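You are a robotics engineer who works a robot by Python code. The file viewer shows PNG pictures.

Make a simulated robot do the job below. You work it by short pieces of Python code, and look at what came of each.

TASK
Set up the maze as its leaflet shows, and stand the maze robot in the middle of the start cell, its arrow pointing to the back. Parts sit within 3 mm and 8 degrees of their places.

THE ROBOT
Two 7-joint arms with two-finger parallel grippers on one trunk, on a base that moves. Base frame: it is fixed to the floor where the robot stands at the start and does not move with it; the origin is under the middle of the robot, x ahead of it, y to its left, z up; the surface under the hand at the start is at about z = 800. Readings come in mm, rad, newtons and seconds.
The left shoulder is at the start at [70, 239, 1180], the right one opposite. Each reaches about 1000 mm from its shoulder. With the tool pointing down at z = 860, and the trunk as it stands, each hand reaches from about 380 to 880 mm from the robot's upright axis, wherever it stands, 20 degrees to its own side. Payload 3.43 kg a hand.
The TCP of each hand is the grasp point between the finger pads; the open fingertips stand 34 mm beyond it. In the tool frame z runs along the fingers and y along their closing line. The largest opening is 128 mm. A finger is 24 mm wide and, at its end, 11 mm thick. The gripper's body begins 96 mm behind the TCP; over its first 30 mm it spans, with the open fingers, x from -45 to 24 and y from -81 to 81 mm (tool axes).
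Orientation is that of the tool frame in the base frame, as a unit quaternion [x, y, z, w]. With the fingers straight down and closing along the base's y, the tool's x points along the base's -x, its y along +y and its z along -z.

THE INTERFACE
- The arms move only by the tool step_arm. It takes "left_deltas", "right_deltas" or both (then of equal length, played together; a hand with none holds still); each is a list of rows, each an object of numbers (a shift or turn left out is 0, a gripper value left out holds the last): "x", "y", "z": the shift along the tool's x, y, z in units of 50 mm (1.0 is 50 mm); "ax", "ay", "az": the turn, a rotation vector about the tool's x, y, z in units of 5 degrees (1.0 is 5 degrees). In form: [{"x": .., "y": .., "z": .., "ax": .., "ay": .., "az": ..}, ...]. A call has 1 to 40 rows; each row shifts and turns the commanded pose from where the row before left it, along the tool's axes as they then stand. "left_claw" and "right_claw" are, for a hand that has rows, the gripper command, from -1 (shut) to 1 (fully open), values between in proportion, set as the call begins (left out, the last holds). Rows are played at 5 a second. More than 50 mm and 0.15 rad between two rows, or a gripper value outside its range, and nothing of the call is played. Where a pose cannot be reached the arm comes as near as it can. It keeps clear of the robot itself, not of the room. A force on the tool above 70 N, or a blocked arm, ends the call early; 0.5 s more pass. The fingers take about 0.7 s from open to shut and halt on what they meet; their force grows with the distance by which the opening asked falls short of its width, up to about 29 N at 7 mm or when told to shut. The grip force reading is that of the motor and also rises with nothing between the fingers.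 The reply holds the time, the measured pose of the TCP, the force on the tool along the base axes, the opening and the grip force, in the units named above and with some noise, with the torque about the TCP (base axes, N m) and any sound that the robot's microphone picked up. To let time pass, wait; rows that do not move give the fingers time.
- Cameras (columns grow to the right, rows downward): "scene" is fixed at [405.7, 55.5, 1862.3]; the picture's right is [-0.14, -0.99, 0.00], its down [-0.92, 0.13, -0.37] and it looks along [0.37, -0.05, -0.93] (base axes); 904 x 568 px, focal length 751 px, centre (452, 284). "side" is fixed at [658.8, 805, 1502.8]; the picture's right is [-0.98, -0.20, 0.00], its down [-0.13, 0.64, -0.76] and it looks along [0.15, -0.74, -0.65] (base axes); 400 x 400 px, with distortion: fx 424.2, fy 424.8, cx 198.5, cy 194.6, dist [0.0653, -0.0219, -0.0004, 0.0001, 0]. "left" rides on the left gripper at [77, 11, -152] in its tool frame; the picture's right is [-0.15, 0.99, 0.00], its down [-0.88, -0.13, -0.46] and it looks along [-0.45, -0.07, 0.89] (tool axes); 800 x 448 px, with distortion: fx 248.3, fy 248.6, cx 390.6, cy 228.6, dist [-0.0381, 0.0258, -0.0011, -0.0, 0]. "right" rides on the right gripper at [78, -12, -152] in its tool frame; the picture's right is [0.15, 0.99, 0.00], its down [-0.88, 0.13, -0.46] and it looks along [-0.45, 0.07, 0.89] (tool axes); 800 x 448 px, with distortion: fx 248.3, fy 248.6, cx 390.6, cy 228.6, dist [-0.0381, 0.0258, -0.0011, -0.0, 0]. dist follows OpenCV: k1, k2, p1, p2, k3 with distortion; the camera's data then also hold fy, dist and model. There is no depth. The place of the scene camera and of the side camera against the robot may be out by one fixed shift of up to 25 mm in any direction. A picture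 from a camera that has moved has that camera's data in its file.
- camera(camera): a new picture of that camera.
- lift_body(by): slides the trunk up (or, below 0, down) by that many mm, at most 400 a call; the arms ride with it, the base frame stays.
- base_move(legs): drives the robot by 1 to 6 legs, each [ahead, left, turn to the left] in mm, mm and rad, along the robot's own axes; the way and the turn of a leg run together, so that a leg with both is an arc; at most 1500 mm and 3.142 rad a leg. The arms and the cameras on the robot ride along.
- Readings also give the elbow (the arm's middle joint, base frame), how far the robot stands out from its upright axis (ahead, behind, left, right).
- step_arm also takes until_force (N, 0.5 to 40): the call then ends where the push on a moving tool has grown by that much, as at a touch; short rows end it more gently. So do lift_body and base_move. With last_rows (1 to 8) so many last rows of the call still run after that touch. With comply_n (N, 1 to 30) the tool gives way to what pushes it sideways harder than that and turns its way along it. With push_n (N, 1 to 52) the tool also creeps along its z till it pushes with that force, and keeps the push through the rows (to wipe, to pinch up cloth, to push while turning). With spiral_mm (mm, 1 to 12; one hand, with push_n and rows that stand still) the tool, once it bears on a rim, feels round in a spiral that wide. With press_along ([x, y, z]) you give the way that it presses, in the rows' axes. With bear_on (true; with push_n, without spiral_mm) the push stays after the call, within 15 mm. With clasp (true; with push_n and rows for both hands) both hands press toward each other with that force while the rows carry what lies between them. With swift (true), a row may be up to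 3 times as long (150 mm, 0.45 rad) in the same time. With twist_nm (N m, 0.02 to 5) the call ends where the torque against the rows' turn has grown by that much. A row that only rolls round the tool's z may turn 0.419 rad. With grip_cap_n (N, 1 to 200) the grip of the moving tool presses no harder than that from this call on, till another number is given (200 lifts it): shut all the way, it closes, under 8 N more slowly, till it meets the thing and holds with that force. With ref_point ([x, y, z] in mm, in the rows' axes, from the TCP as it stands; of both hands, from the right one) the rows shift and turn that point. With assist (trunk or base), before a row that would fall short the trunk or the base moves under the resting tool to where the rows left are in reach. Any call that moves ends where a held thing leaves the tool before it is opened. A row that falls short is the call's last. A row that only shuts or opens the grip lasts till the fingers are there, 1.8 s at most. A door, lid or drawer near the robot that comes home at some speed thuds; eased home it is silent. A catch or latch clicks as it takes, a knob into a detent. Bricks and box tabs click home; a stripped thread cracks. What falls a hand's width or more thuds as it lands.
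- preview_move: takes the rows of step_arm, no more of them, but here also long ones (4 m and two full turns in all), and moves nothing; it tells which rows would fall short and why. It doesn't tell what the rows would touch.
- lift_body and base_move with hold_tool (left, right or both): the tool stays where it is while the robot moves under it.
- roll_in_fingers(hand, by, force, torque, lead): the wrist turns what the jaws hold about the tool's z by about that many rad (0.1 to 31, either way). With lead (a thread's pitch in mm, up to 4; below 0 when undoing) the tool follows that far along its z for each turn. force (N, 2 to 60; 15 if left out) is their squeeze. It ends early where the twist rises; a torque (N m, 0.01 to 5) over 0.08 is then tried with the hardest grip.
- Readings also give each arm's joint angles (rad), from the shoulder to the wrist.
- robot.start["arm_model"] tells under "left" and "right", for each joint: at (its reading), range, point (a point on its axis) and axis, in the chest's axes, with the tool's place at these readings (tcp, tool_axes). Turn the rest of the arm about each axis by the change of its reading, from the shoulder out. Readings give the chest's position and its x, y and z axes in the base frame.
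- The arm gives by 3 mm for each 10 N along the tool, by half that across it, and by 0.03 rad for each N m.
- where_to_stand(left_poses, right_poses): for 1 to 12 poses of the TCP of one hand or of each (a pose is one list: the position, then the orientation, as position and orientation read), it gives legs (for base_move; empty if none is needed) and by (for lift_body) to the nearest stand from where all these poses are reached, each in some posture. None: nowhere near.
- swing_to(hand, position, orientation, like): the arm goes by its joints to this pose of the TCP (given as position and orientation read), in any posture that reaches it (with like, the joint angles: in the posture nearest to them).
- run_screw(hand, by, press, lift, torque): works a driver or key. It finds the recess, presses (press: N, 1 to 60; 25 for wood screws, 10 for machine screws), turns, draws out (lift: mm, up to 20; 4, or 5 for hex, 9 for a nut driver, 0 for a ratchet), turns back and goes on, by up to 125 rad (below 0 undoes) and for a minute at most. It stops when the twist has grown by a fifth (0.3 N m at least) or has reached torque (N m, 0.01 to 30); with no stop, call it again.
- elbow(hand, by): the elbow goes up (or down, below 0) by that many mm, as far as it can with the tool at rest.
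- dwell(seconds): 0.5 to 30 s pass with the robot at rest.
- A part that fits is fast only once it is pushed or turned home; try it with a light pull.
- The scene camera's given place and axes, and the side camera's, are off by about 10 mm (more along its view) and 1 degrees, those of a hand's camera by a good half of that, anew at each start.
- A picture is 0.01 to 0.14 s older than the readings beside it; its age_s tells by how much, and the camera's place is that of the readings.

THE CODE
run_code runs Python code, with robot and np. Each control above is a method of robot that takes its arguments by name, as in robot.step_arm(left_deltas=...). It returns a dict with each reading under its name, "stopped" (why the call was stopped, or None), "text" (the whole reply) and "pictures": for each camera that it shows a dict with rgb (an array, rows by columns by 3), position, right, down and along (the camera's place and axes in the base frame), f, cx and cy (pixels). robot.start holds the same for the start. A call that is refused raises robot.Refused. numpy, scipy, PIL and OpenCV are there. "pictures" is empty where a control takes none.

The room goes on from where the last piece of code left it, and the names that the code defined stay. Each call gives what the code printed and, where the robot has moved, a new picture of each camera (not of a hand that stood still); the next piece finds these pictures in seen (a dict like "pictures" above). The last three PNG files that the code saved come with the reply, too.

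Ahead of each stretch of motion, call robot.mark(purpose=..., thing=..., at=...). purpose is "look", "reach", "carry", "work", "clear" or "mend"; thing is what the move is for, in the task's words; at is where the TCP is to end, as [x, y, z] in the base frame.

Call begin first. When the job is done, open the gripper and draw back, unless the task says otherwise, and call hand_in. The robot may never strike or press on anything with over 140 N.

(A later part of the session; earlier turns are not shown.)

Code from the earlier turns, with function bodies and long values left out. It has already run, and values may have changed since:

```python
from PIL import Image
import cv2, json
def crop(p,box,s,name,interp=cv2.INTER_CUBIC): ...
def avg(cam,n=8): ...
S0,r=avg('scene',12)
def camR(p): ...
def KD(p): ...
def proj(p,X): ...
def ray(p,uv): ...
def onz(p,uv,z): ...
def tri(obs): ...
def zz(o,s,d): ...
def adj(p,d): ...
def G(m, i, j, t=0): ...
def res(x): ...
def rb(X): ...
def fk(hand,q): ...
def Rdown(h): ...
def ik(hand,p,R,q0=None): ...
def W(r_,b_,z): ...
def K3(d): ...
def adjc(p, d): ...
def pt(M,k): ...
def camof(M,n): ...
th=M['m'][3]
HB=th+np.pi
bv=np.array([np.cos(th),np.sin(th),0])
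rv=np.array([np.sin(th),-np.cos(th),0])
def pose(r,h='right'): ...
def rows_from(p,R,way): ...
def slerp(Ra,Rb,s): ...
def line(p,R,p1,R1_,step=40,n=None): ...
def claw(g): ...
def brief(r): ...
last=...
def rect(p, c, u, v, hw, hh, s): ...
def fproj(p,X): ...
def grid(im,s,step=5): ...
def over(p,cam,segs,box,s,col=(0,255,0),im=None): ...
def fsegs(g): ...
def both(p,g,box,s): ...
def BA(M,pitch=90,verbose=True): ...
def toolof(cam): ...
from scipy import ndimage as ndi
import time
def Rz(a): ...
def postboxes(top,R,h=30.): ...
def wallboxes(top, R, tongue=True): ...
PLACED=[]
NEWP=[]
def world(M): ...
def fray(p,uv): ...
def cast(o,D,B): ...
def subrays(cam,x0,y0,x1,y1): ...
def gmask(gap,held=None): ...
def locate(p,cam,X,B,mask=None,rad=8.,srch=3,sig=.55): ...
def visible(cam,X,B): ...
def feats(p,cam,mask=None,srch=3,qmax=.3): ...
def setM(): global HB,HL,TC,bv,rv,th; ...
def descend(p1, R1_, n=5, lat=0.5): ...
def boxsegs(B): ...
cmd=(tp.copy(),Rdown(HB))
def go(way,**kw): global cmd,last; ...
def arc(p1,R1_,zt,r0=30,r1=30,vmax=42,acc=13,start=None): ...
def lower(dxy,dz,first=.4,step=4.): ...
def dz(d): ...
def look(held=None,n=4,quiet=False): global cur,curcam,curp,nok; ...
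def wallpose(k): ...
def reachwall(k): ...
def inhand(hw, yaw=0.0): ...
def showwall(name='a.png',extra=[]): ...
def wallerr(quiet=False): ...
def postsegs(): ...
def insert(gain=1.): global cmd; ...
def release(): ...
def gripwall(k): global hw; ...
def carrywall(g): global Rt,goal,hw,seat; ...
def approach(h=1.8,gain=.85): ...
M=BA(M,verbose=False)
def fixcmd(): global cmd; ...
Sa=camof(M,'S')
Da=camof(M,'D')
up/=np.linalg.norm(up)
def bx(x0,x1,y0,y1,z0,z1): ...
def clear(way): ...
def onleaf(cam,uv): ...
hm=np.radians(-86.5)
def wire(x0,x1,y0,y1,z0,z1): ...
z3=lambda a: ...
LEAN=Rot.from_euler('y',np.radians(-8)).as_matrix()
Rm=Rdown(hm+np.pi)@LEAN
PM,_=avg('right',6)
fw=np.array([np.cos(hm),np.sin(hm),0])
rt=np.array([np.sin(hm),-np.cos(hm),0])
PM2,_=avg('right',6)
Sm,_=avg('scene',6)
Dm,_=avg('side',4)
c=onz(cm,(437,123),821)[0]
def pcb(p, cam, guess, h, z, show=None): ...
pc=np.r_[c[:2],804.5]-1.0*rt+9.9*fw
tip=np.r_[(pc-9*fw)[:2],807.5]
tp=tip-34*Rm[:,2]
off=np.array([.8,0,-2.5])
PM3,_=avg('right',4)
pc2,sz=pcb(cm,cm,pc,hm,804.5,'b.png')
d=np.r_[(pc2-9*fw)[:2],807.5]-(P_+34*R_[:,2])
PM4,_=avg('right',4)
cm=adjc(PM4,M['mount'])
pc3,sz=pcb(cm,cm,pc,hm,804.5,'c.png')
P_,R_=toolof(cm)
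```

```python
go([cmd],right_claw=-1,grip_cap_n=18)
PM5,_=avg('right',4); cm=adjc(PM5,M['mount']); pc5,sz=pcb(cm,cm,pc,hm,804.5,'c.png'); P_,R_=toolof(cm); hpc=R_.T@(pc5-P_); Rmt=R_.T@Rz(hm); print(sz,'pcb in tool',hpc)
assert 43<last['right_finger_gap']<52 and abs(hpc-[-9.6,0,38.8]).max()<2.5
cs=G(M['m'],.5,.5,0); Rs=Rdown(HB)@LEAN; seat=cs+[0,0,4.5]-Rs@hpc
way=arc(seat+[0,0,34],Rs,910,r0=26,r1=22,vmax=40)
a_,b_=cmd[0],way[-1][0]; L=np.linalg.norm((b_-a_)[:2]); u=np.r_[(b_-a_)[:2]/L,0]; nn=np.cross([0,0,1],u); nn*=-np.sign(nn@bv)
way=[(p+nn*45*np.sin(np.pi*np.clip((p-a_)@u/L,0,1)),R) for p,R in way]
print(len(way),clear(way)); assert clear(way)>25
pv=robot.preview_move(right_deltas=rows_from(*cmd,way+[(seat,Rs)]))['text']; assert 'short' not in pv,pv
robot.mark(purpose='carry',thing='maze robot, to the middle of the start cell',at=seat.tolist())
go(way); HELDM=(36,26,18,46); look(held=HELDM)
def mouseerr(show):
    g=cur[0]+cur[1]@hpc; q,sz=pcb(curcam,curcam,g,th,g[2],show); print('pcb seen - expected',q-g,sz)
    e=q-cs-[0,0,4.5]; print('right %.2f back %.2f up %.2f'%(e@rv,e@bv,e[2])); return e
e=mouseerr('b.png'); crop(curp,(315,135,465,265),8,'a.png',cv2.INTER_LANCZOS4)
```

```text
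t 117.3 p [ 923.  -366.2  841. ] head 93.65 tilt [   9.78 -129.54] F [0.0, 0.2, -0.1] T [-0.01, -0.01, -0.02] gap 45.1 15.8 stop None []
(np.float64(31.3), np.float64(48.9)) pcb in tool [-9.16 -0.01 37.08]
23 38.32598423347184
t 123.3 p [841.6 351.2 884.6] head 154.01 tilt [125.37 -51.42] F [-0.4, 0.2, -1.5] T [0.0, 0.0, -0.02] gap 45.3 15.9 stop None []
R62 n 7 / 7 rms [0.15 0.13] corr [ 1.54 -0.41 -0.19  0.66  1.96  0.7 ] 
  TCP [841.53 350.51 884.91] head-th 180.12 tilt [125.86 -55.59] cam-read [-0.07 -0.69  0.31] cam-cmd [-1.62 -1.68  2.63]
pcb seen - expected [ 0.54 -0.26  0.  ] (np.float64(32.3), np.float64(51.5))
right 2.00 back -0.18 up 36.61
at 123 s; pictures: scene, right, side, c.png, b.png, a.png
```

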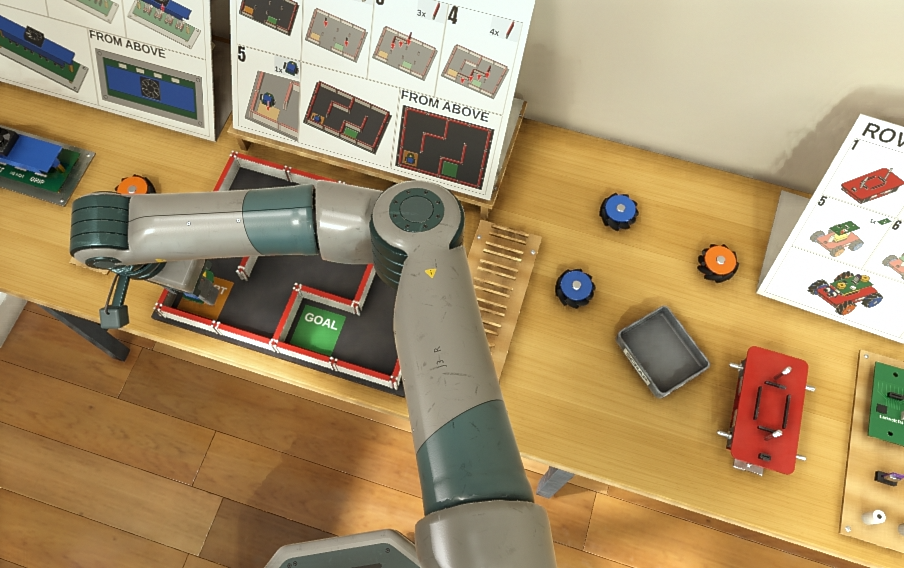

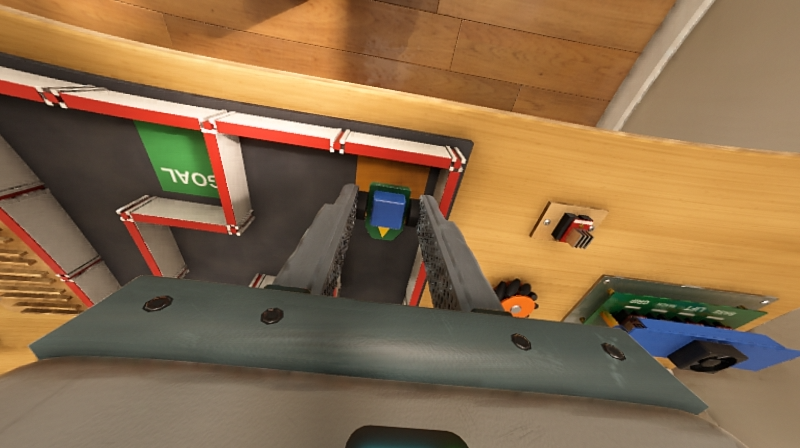

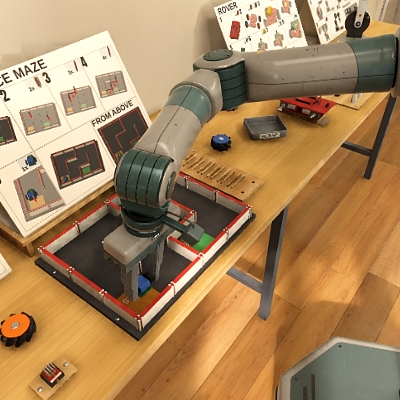

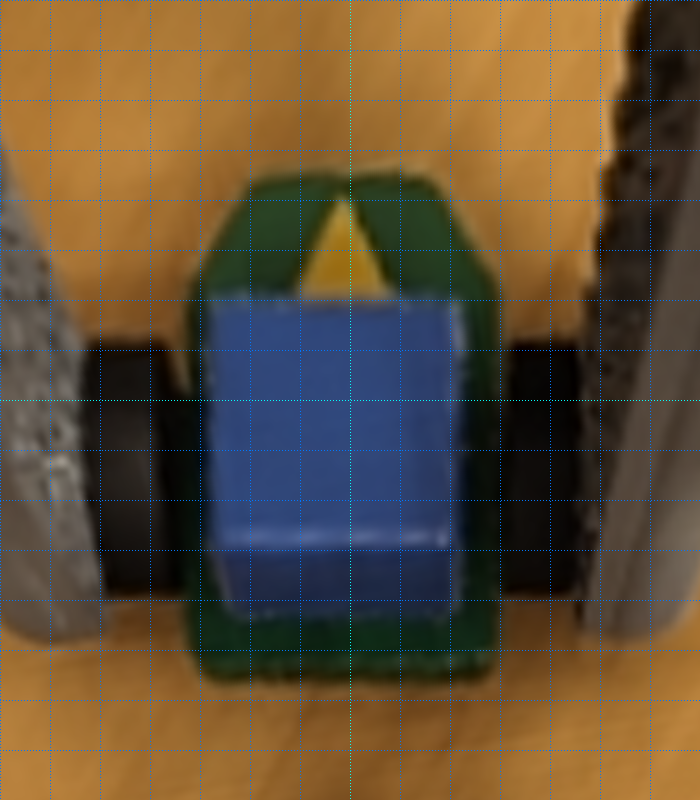

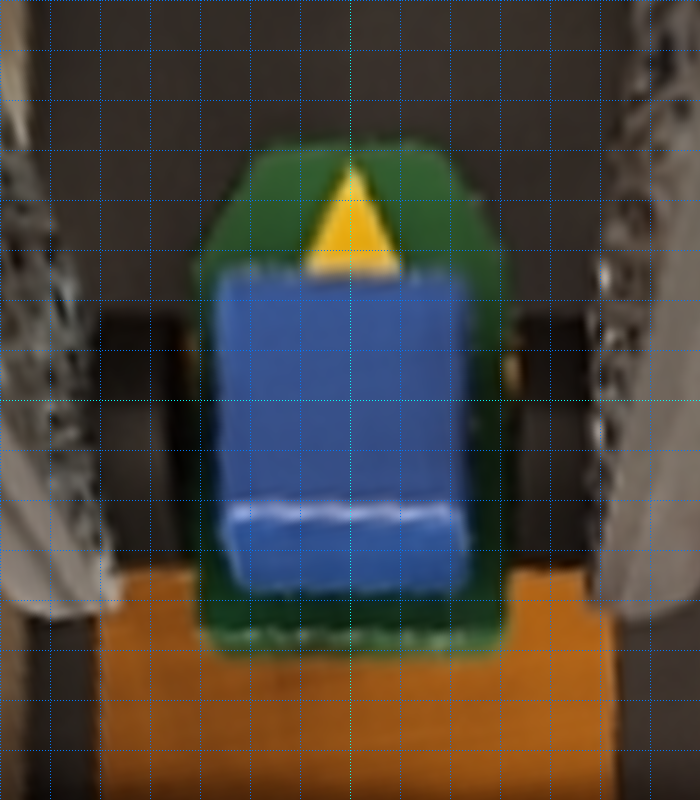

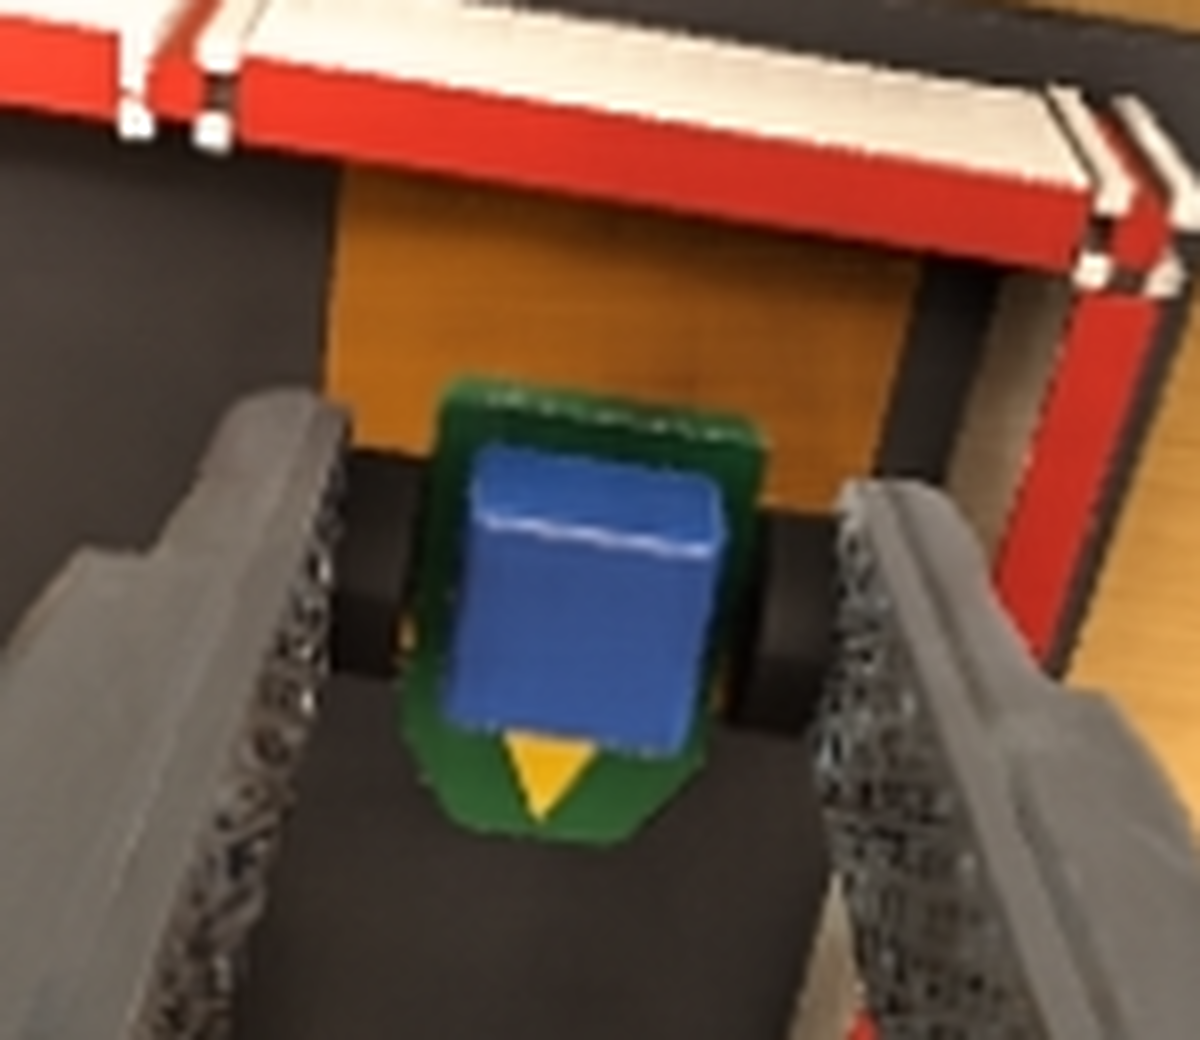

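```python
robot.mark(purpose='carry',thing='maze robot, to the middle of the start cell',at=seat.tolist())
go(lower((-1.4*rv-.4*bv)[:2],e[2]+2.0,first=.3,step=4.9),until_force=4); look(held=HELDM); fixcmd()
e=mouseerr('b.png'); crop(curp,(315,125,485,275),7,'a.png',cv2.INTER_LANCZOS4)
Image.fromarray(grid(rect(curcam,cs+[0,0,4.5],rv,bv,45,45,10),10)).save('c.png')
```

```text
t 125.6 p [843.9 352.6 850.6] head 154.02 tilt [124.92 -53.37] F [0.6, -0.1, -0.3] T [-0.03, 0.04, -0.04] gap 45.3 16.1 stop stopped in row 8 (right hand): the force on the tool changed by as much as was asked; the commanded pose now lies on the row's line, as far along as the tool got ["stopped in row 8 (right hand): the force on the tool changed by as much as was asked; the commanded pose now lies on the row's line, as far along as the tool got"]
R63 n 4 / 5 rms [0.04 0.2 ] corr [-0.75 -1.12 -0.81  0.39  1.76 -0.92] 
  TCP [842.81 352.55 850.84] head-th 180.17 tilt [124.67 -56.27] cam-read [-1.09 -0.05  0.24] cam-cmd [-0.6  -1.07  7.17]
pcb seen - expected [ 0.38 -0.02  0.  ] (np.float64(32.2), np.float64(48.4))
right -0.51 back -0.21 up 2.53
at 126 s; pictures: scene, right, side, b.png, a.png, c.png
```

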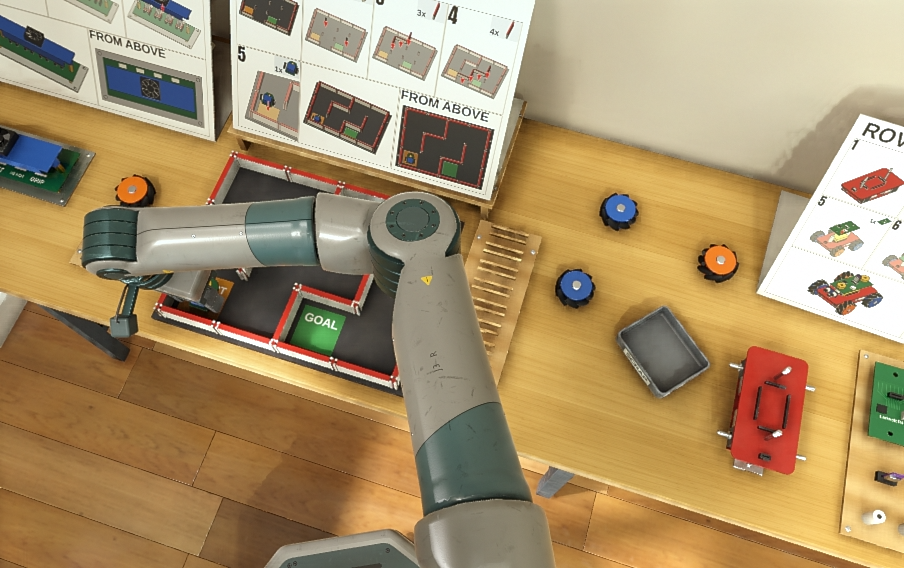

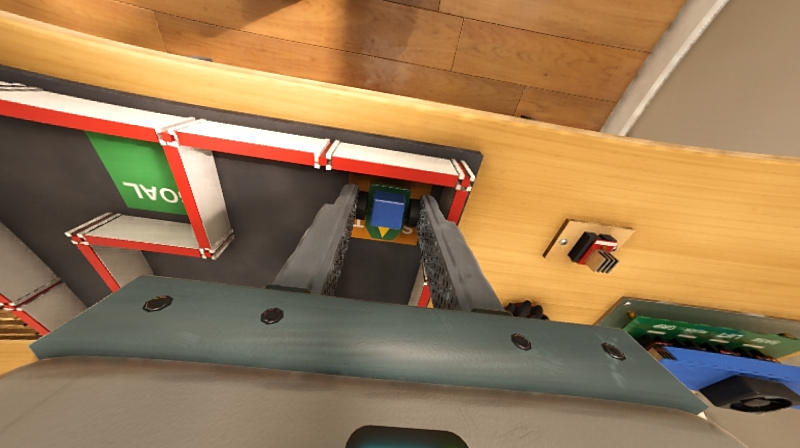

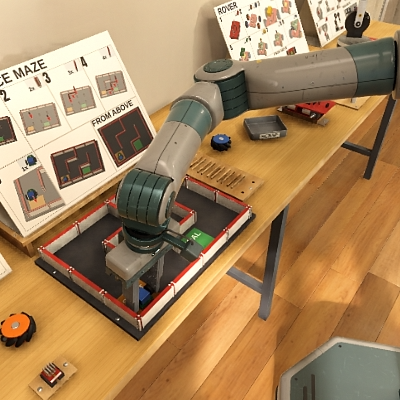

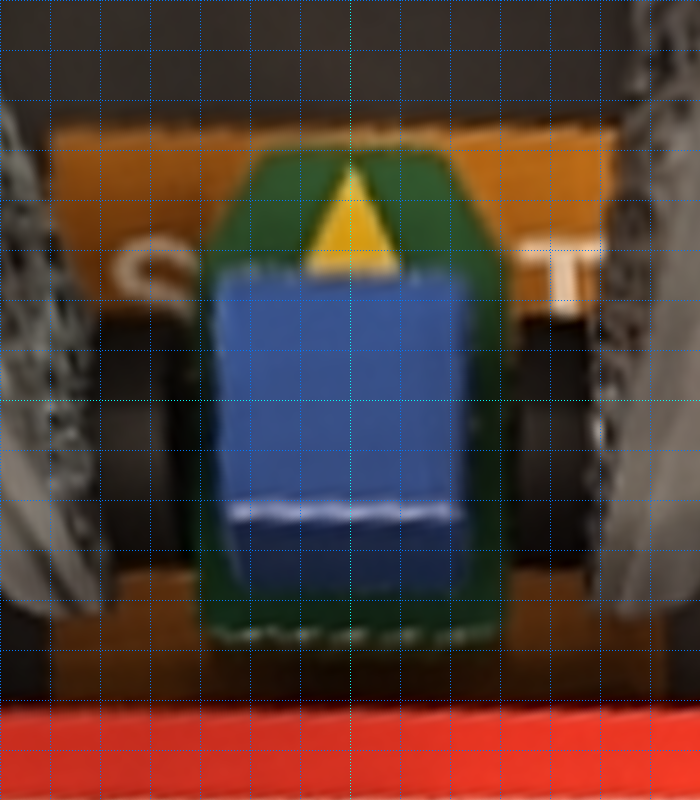

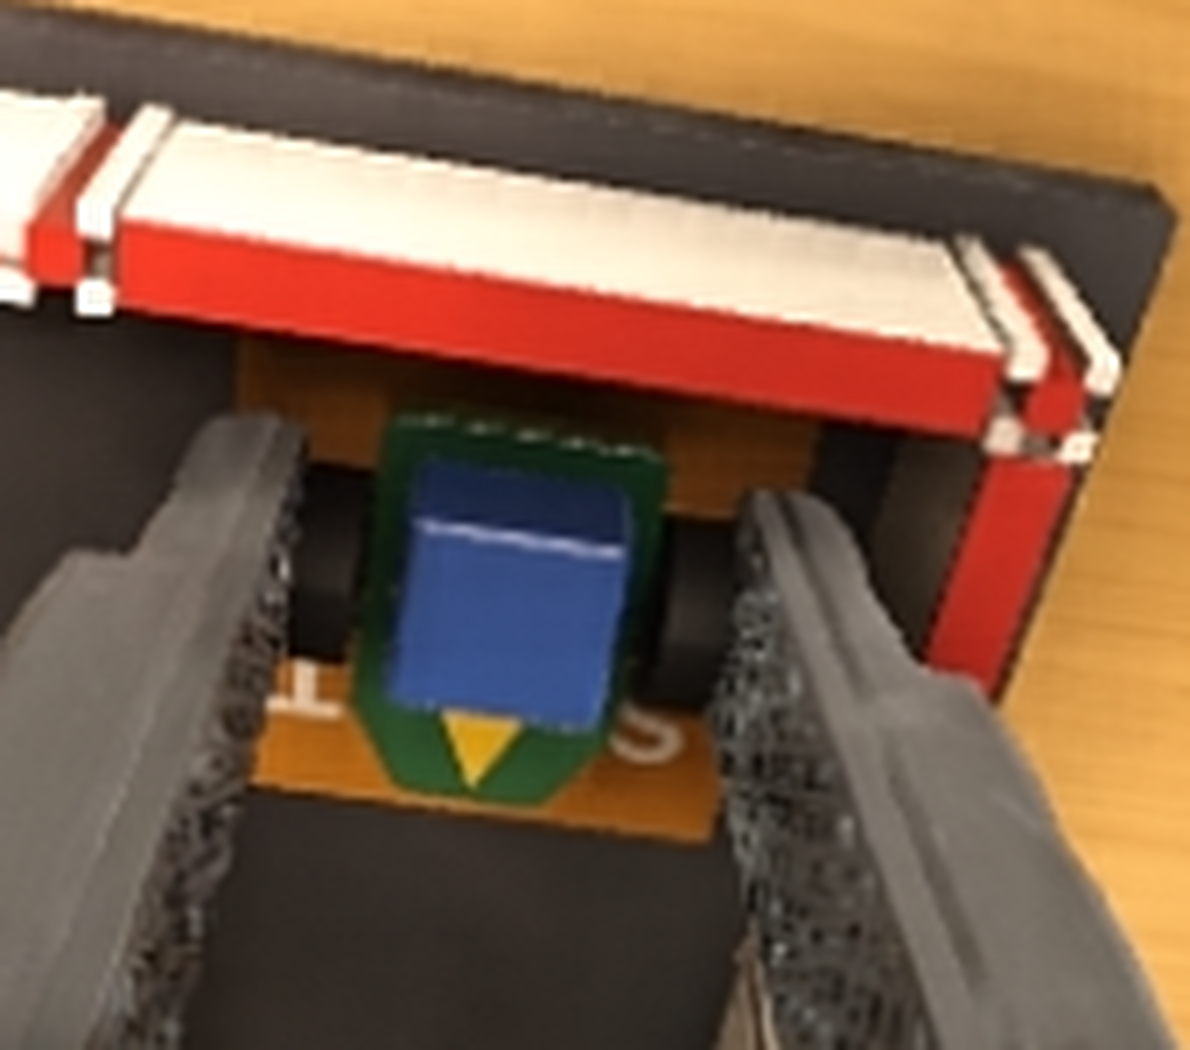

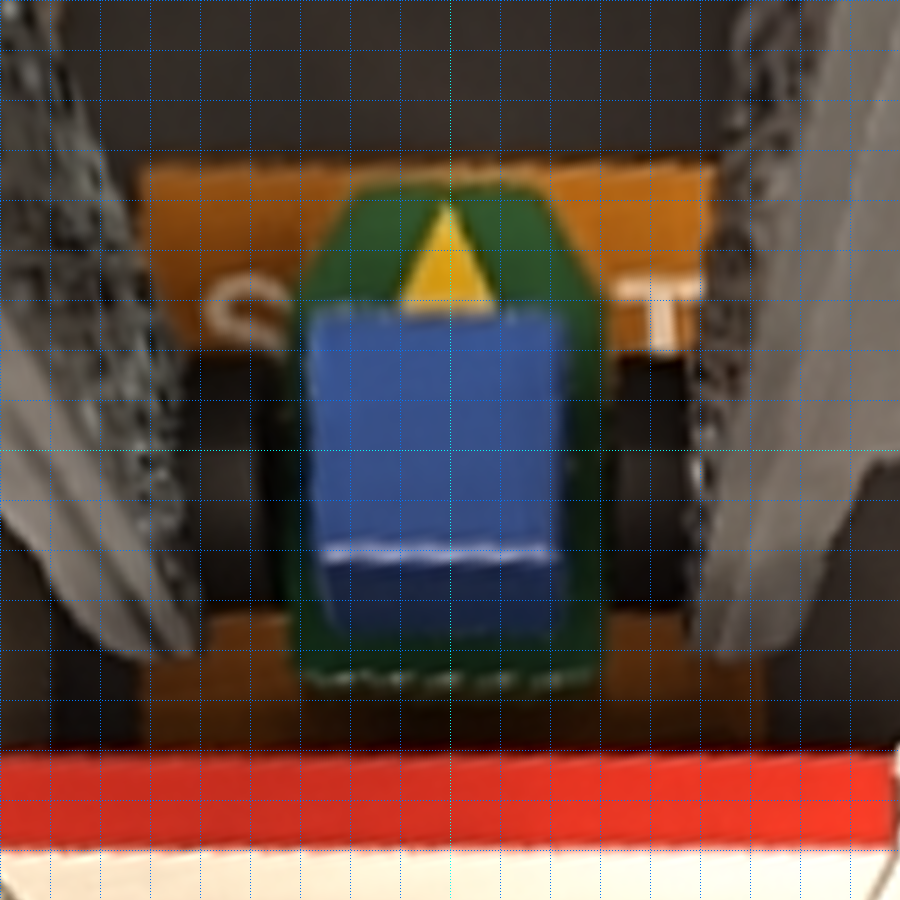

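```python
endp=cmd[0]+[0,0,130]-25*bv
robot.mark(purpose='clear',thing='maze robot',at=endp.tolist())
go([cmd],right_claw=claw(51.3)); look(held=HELDM)
a=grid(rect(curcam,cs+[0,0,6],rv,bv,45,45,7),7); REL=curcam
assert last['right_finger_gap']>49.5
p,R=cmd; go([(p+.3*rv+[0,0,z],R) for z in (4,13,27,42)])
look(); MID=curcam; b=grid(rect(curcam,cs+[0,0,6],rv,bv,45,45,7),7)
Image.fromarray(np.hstack([a,b])).save('a.png')
q,sz=pcb(curcam,curcam,cs,th,cs[2]+6); print('right %.2f back %.2f'%((q-cs)@rv,(q-cs)@bv),sz)
if np.linalg.norm((q-cs)[:2])<2:
    go(line(*cmd,endp,cmd[1],n=5),right_claw=1); look()
    Image.fromarray(grid(rect(curcam,cs+[0,0,6],rv,bv,50,50,9),9)).save('b.png')
    q,sz=pcb(curcam,curcam,cs,th,cs[2]+6); print('right %.2f back %.2f'%((q-cs)@rv,(q-cs)@bv),sz)
```

```text
t 126.4 p [844.4 352.5 850.4] head 153.91 tilt [126.32 -55.86] F [-0.1, 0.1, 0.2] T [0.0, 0.01, -0.02] gap 53.7 0.0 stop None []
R64 n 4 / 5 rms [0.12 0.1 ] corr [-1.16 -0.6   0.51  2.24  2.31  0.52] 
  TCP [843.11 352.62 851.21] head-th 180.22 tilt [125.17 -55.94] cam-read [-1.29  0.12  0.81] cam-cmd [-0.3  -1.01  1.38]
t 127.7 p [844.7 352.2 893.4] head 153.91 tilt [126.32 -55.86] F [0.0, -1.0, -0.1] T [0.01, 0.02, 0.01] gap 50.7 0.1 stop None []
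R65 n 7 / 7 rms [0.17 0.17] corr [-0.65 -0.26 -0.61 -0.61  0.21 -0.54] 
  TCP [842.88 352.91 893.27] head-th 180.15 tilt [124.44 -57.56] cam-read [-1.82  0.71 -0.13] cam-cmd [-0.4  -0.45  1.43]
right -0.40 back 0.15 (np.float64(32.3), np.float64(48.4))
t 129.2 p [821.2 363.3 980. ] head 153.93 tilt [121.56 -58.86] F [-0.4, -0.4, -1.0] T [0.02, -0.01, 0.01] gap 128.1 0.0 stop None []
R66 n 13 / 13 rms [0.11 0.08] corr [-0.88 -0.71 -1.49  0.44  1.18 -0.98] 
  TCP [820.44 363.02 980.74] head-th 180.14 tilt [121.35 -59.5 ] cam-read [-0.76 -0.28  0.74] cam-cmd [-0.52 -1.59  0.9 ]
right -0.50 back 0.30 (np.float64(31.9), np.float64(48.1))
at 129 s; pictures: scene, right, side, a.png, b.png
```

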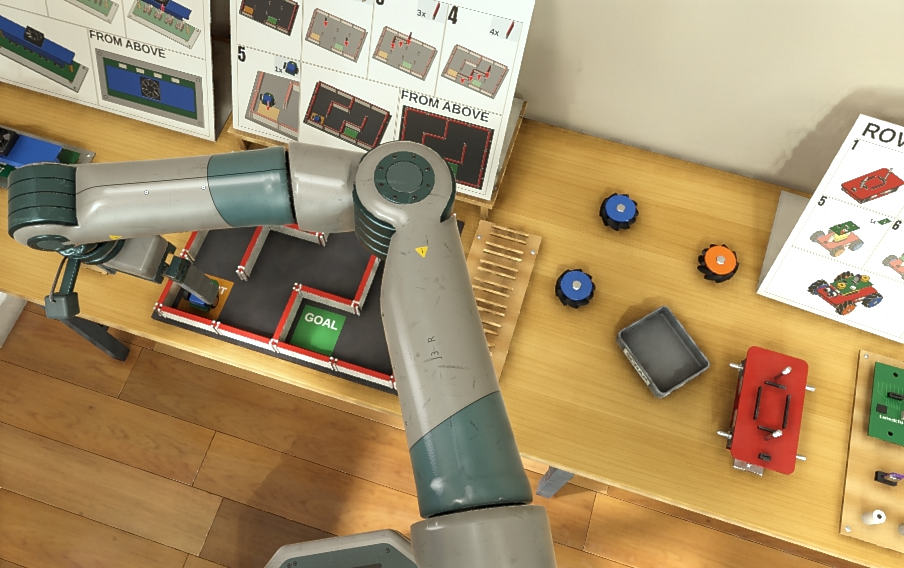

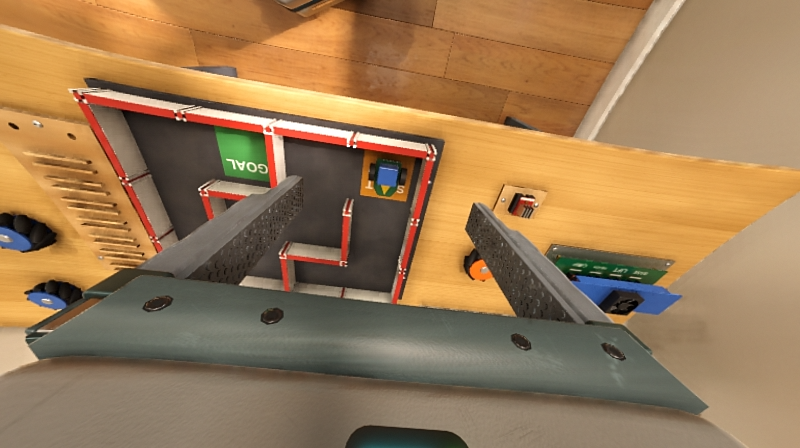

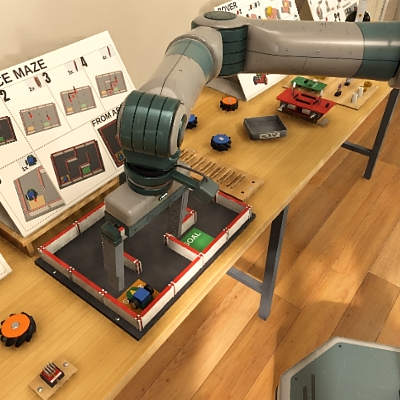

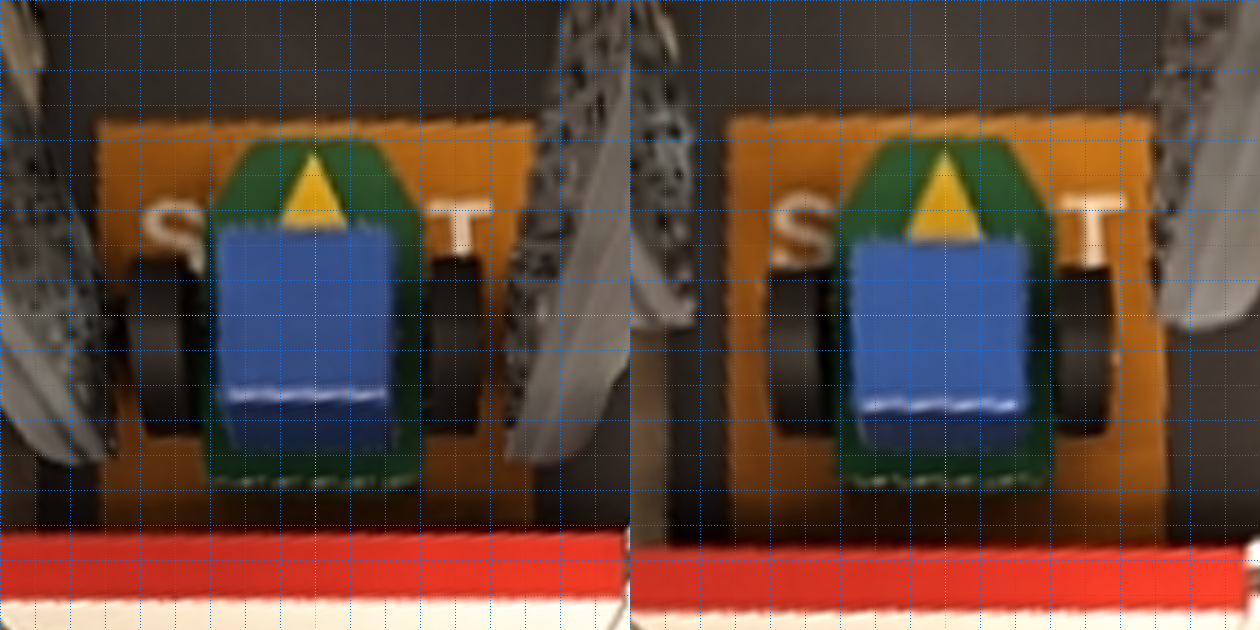

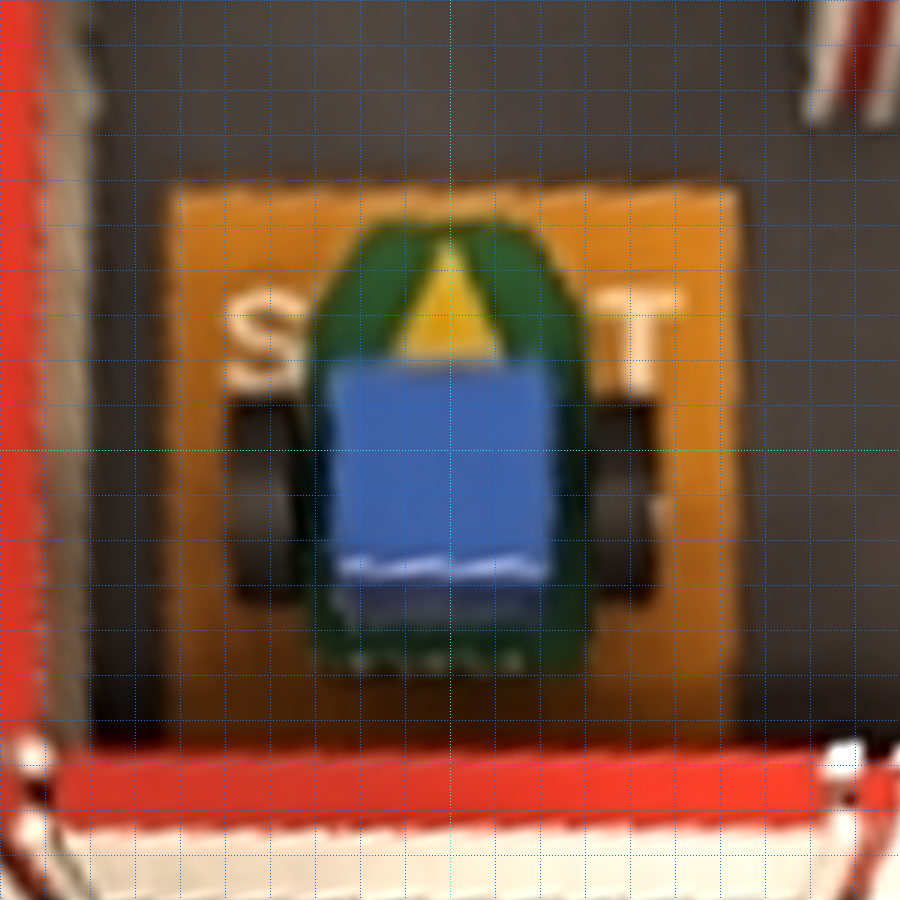

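```python
def withimg(cam,p): q=dict(cam); q['rgb']=p['rgb']; q['rgbf']=p['rgbf']; return q
Sf,_=avg('scene',5); Df,_=avg('side',5); cc=G(M['m'],2,1.5,1)
A=[rect(withimg(Sa,Sm),cc,rv,bv,200,155,1.7),rect(withimg(Sa,Sf),cc,rv,bv,200,155,1.7),rect(curcam,cc,rv,bv,200,155,1.7)]
Lf=rect(Sa,onleaf(Sa,(444.5,147)),rv,up,70,54.25,5); A.append(cv2.resize(Lf,A[0].shape[1::-1]))
Image.fromarray(np.vstack([np.hstack([A[3],A[0]]),np.hstack(A[1:3])])).save('a.png')
B=sum([wallboxes(G(M['m'],i,j,1),Rz(th if j%1 else th-np.pi/2))[:1] for i,j in PLACED],[])
Image.fromarray(over(Dm,Da,boxsegs(B)[1::2],(85,185,215,300),9)).save('b.png')
for nm,p_,cam in [('scene before',Sm,Sa),('scene now',Sf,Sa),('hand now',curp,curcam)]:
    for k in NEWP:
        r_=locate(p_,cam,G(M['m'],*k,1),world(M),None,8,1)
        if r_ and r_[1]<.35: print(nm,k,onz(cam,r_[0],cc[2])[0]-G(M['m'],*k,1),round(r_[1],2))
```

```text
scene before (1, 2) [0.24 0.31 0.  ] 0.09
scene before (3, 1) [-0.54 -0.16  0.  ] 0.15
scene now (1, 2) [1.32 0.69 0.  ] 0.23
scene now (3, 1) [-0.5 -0.2 -0. ] 0.15
hand now (1, 2) [-0.32  0.33  0.  ] 0.08
hand now (3, 1) [-0.34 -0.1   0.  ] 0.08
at 129 s; pictures: a.png, b.png
```

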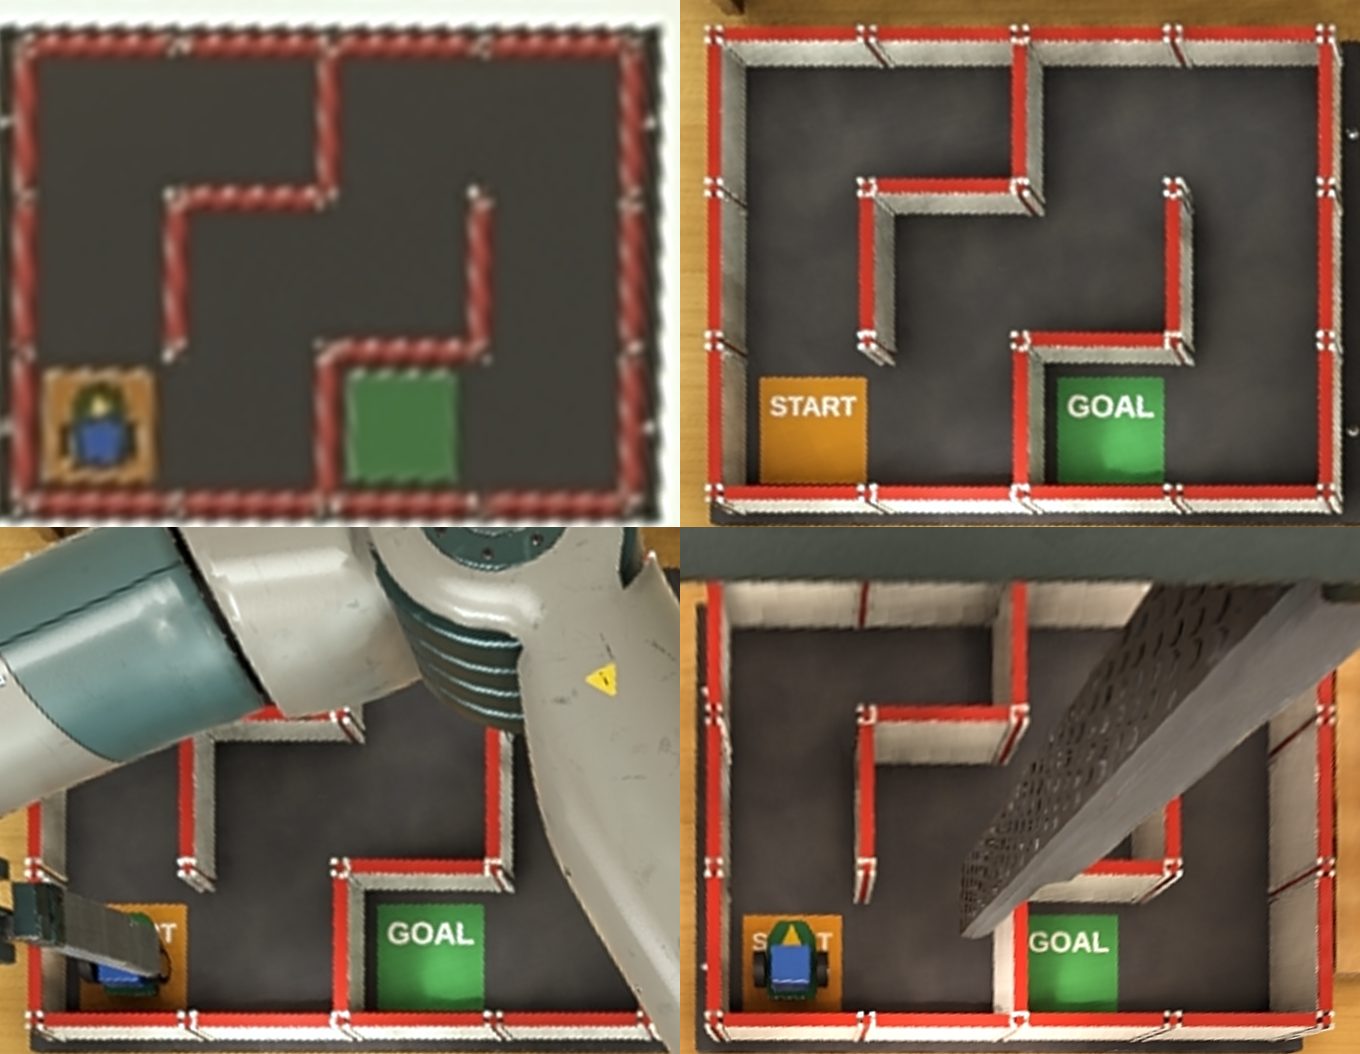

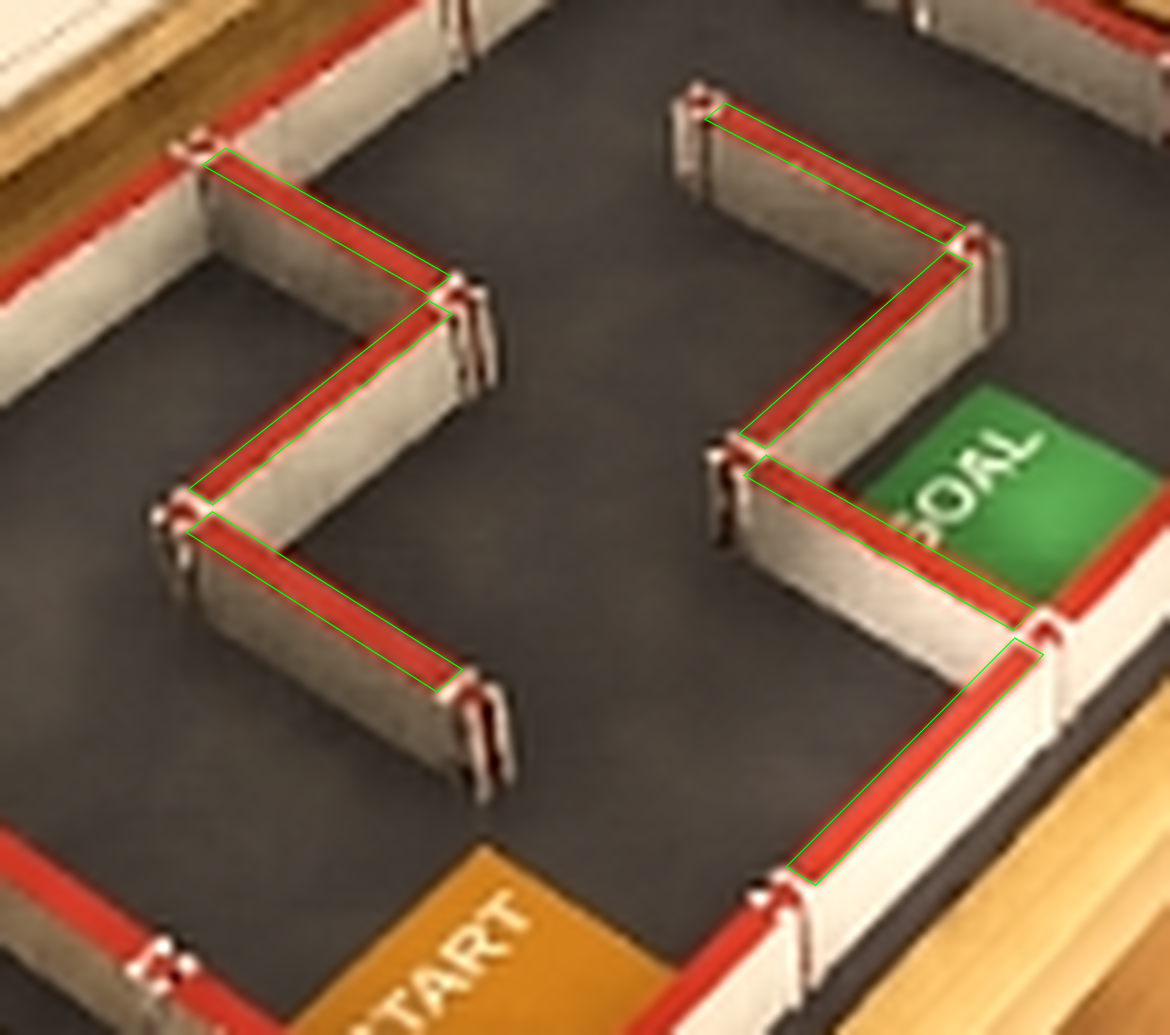

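Request:
hand_in()

```text
Handed in.
```

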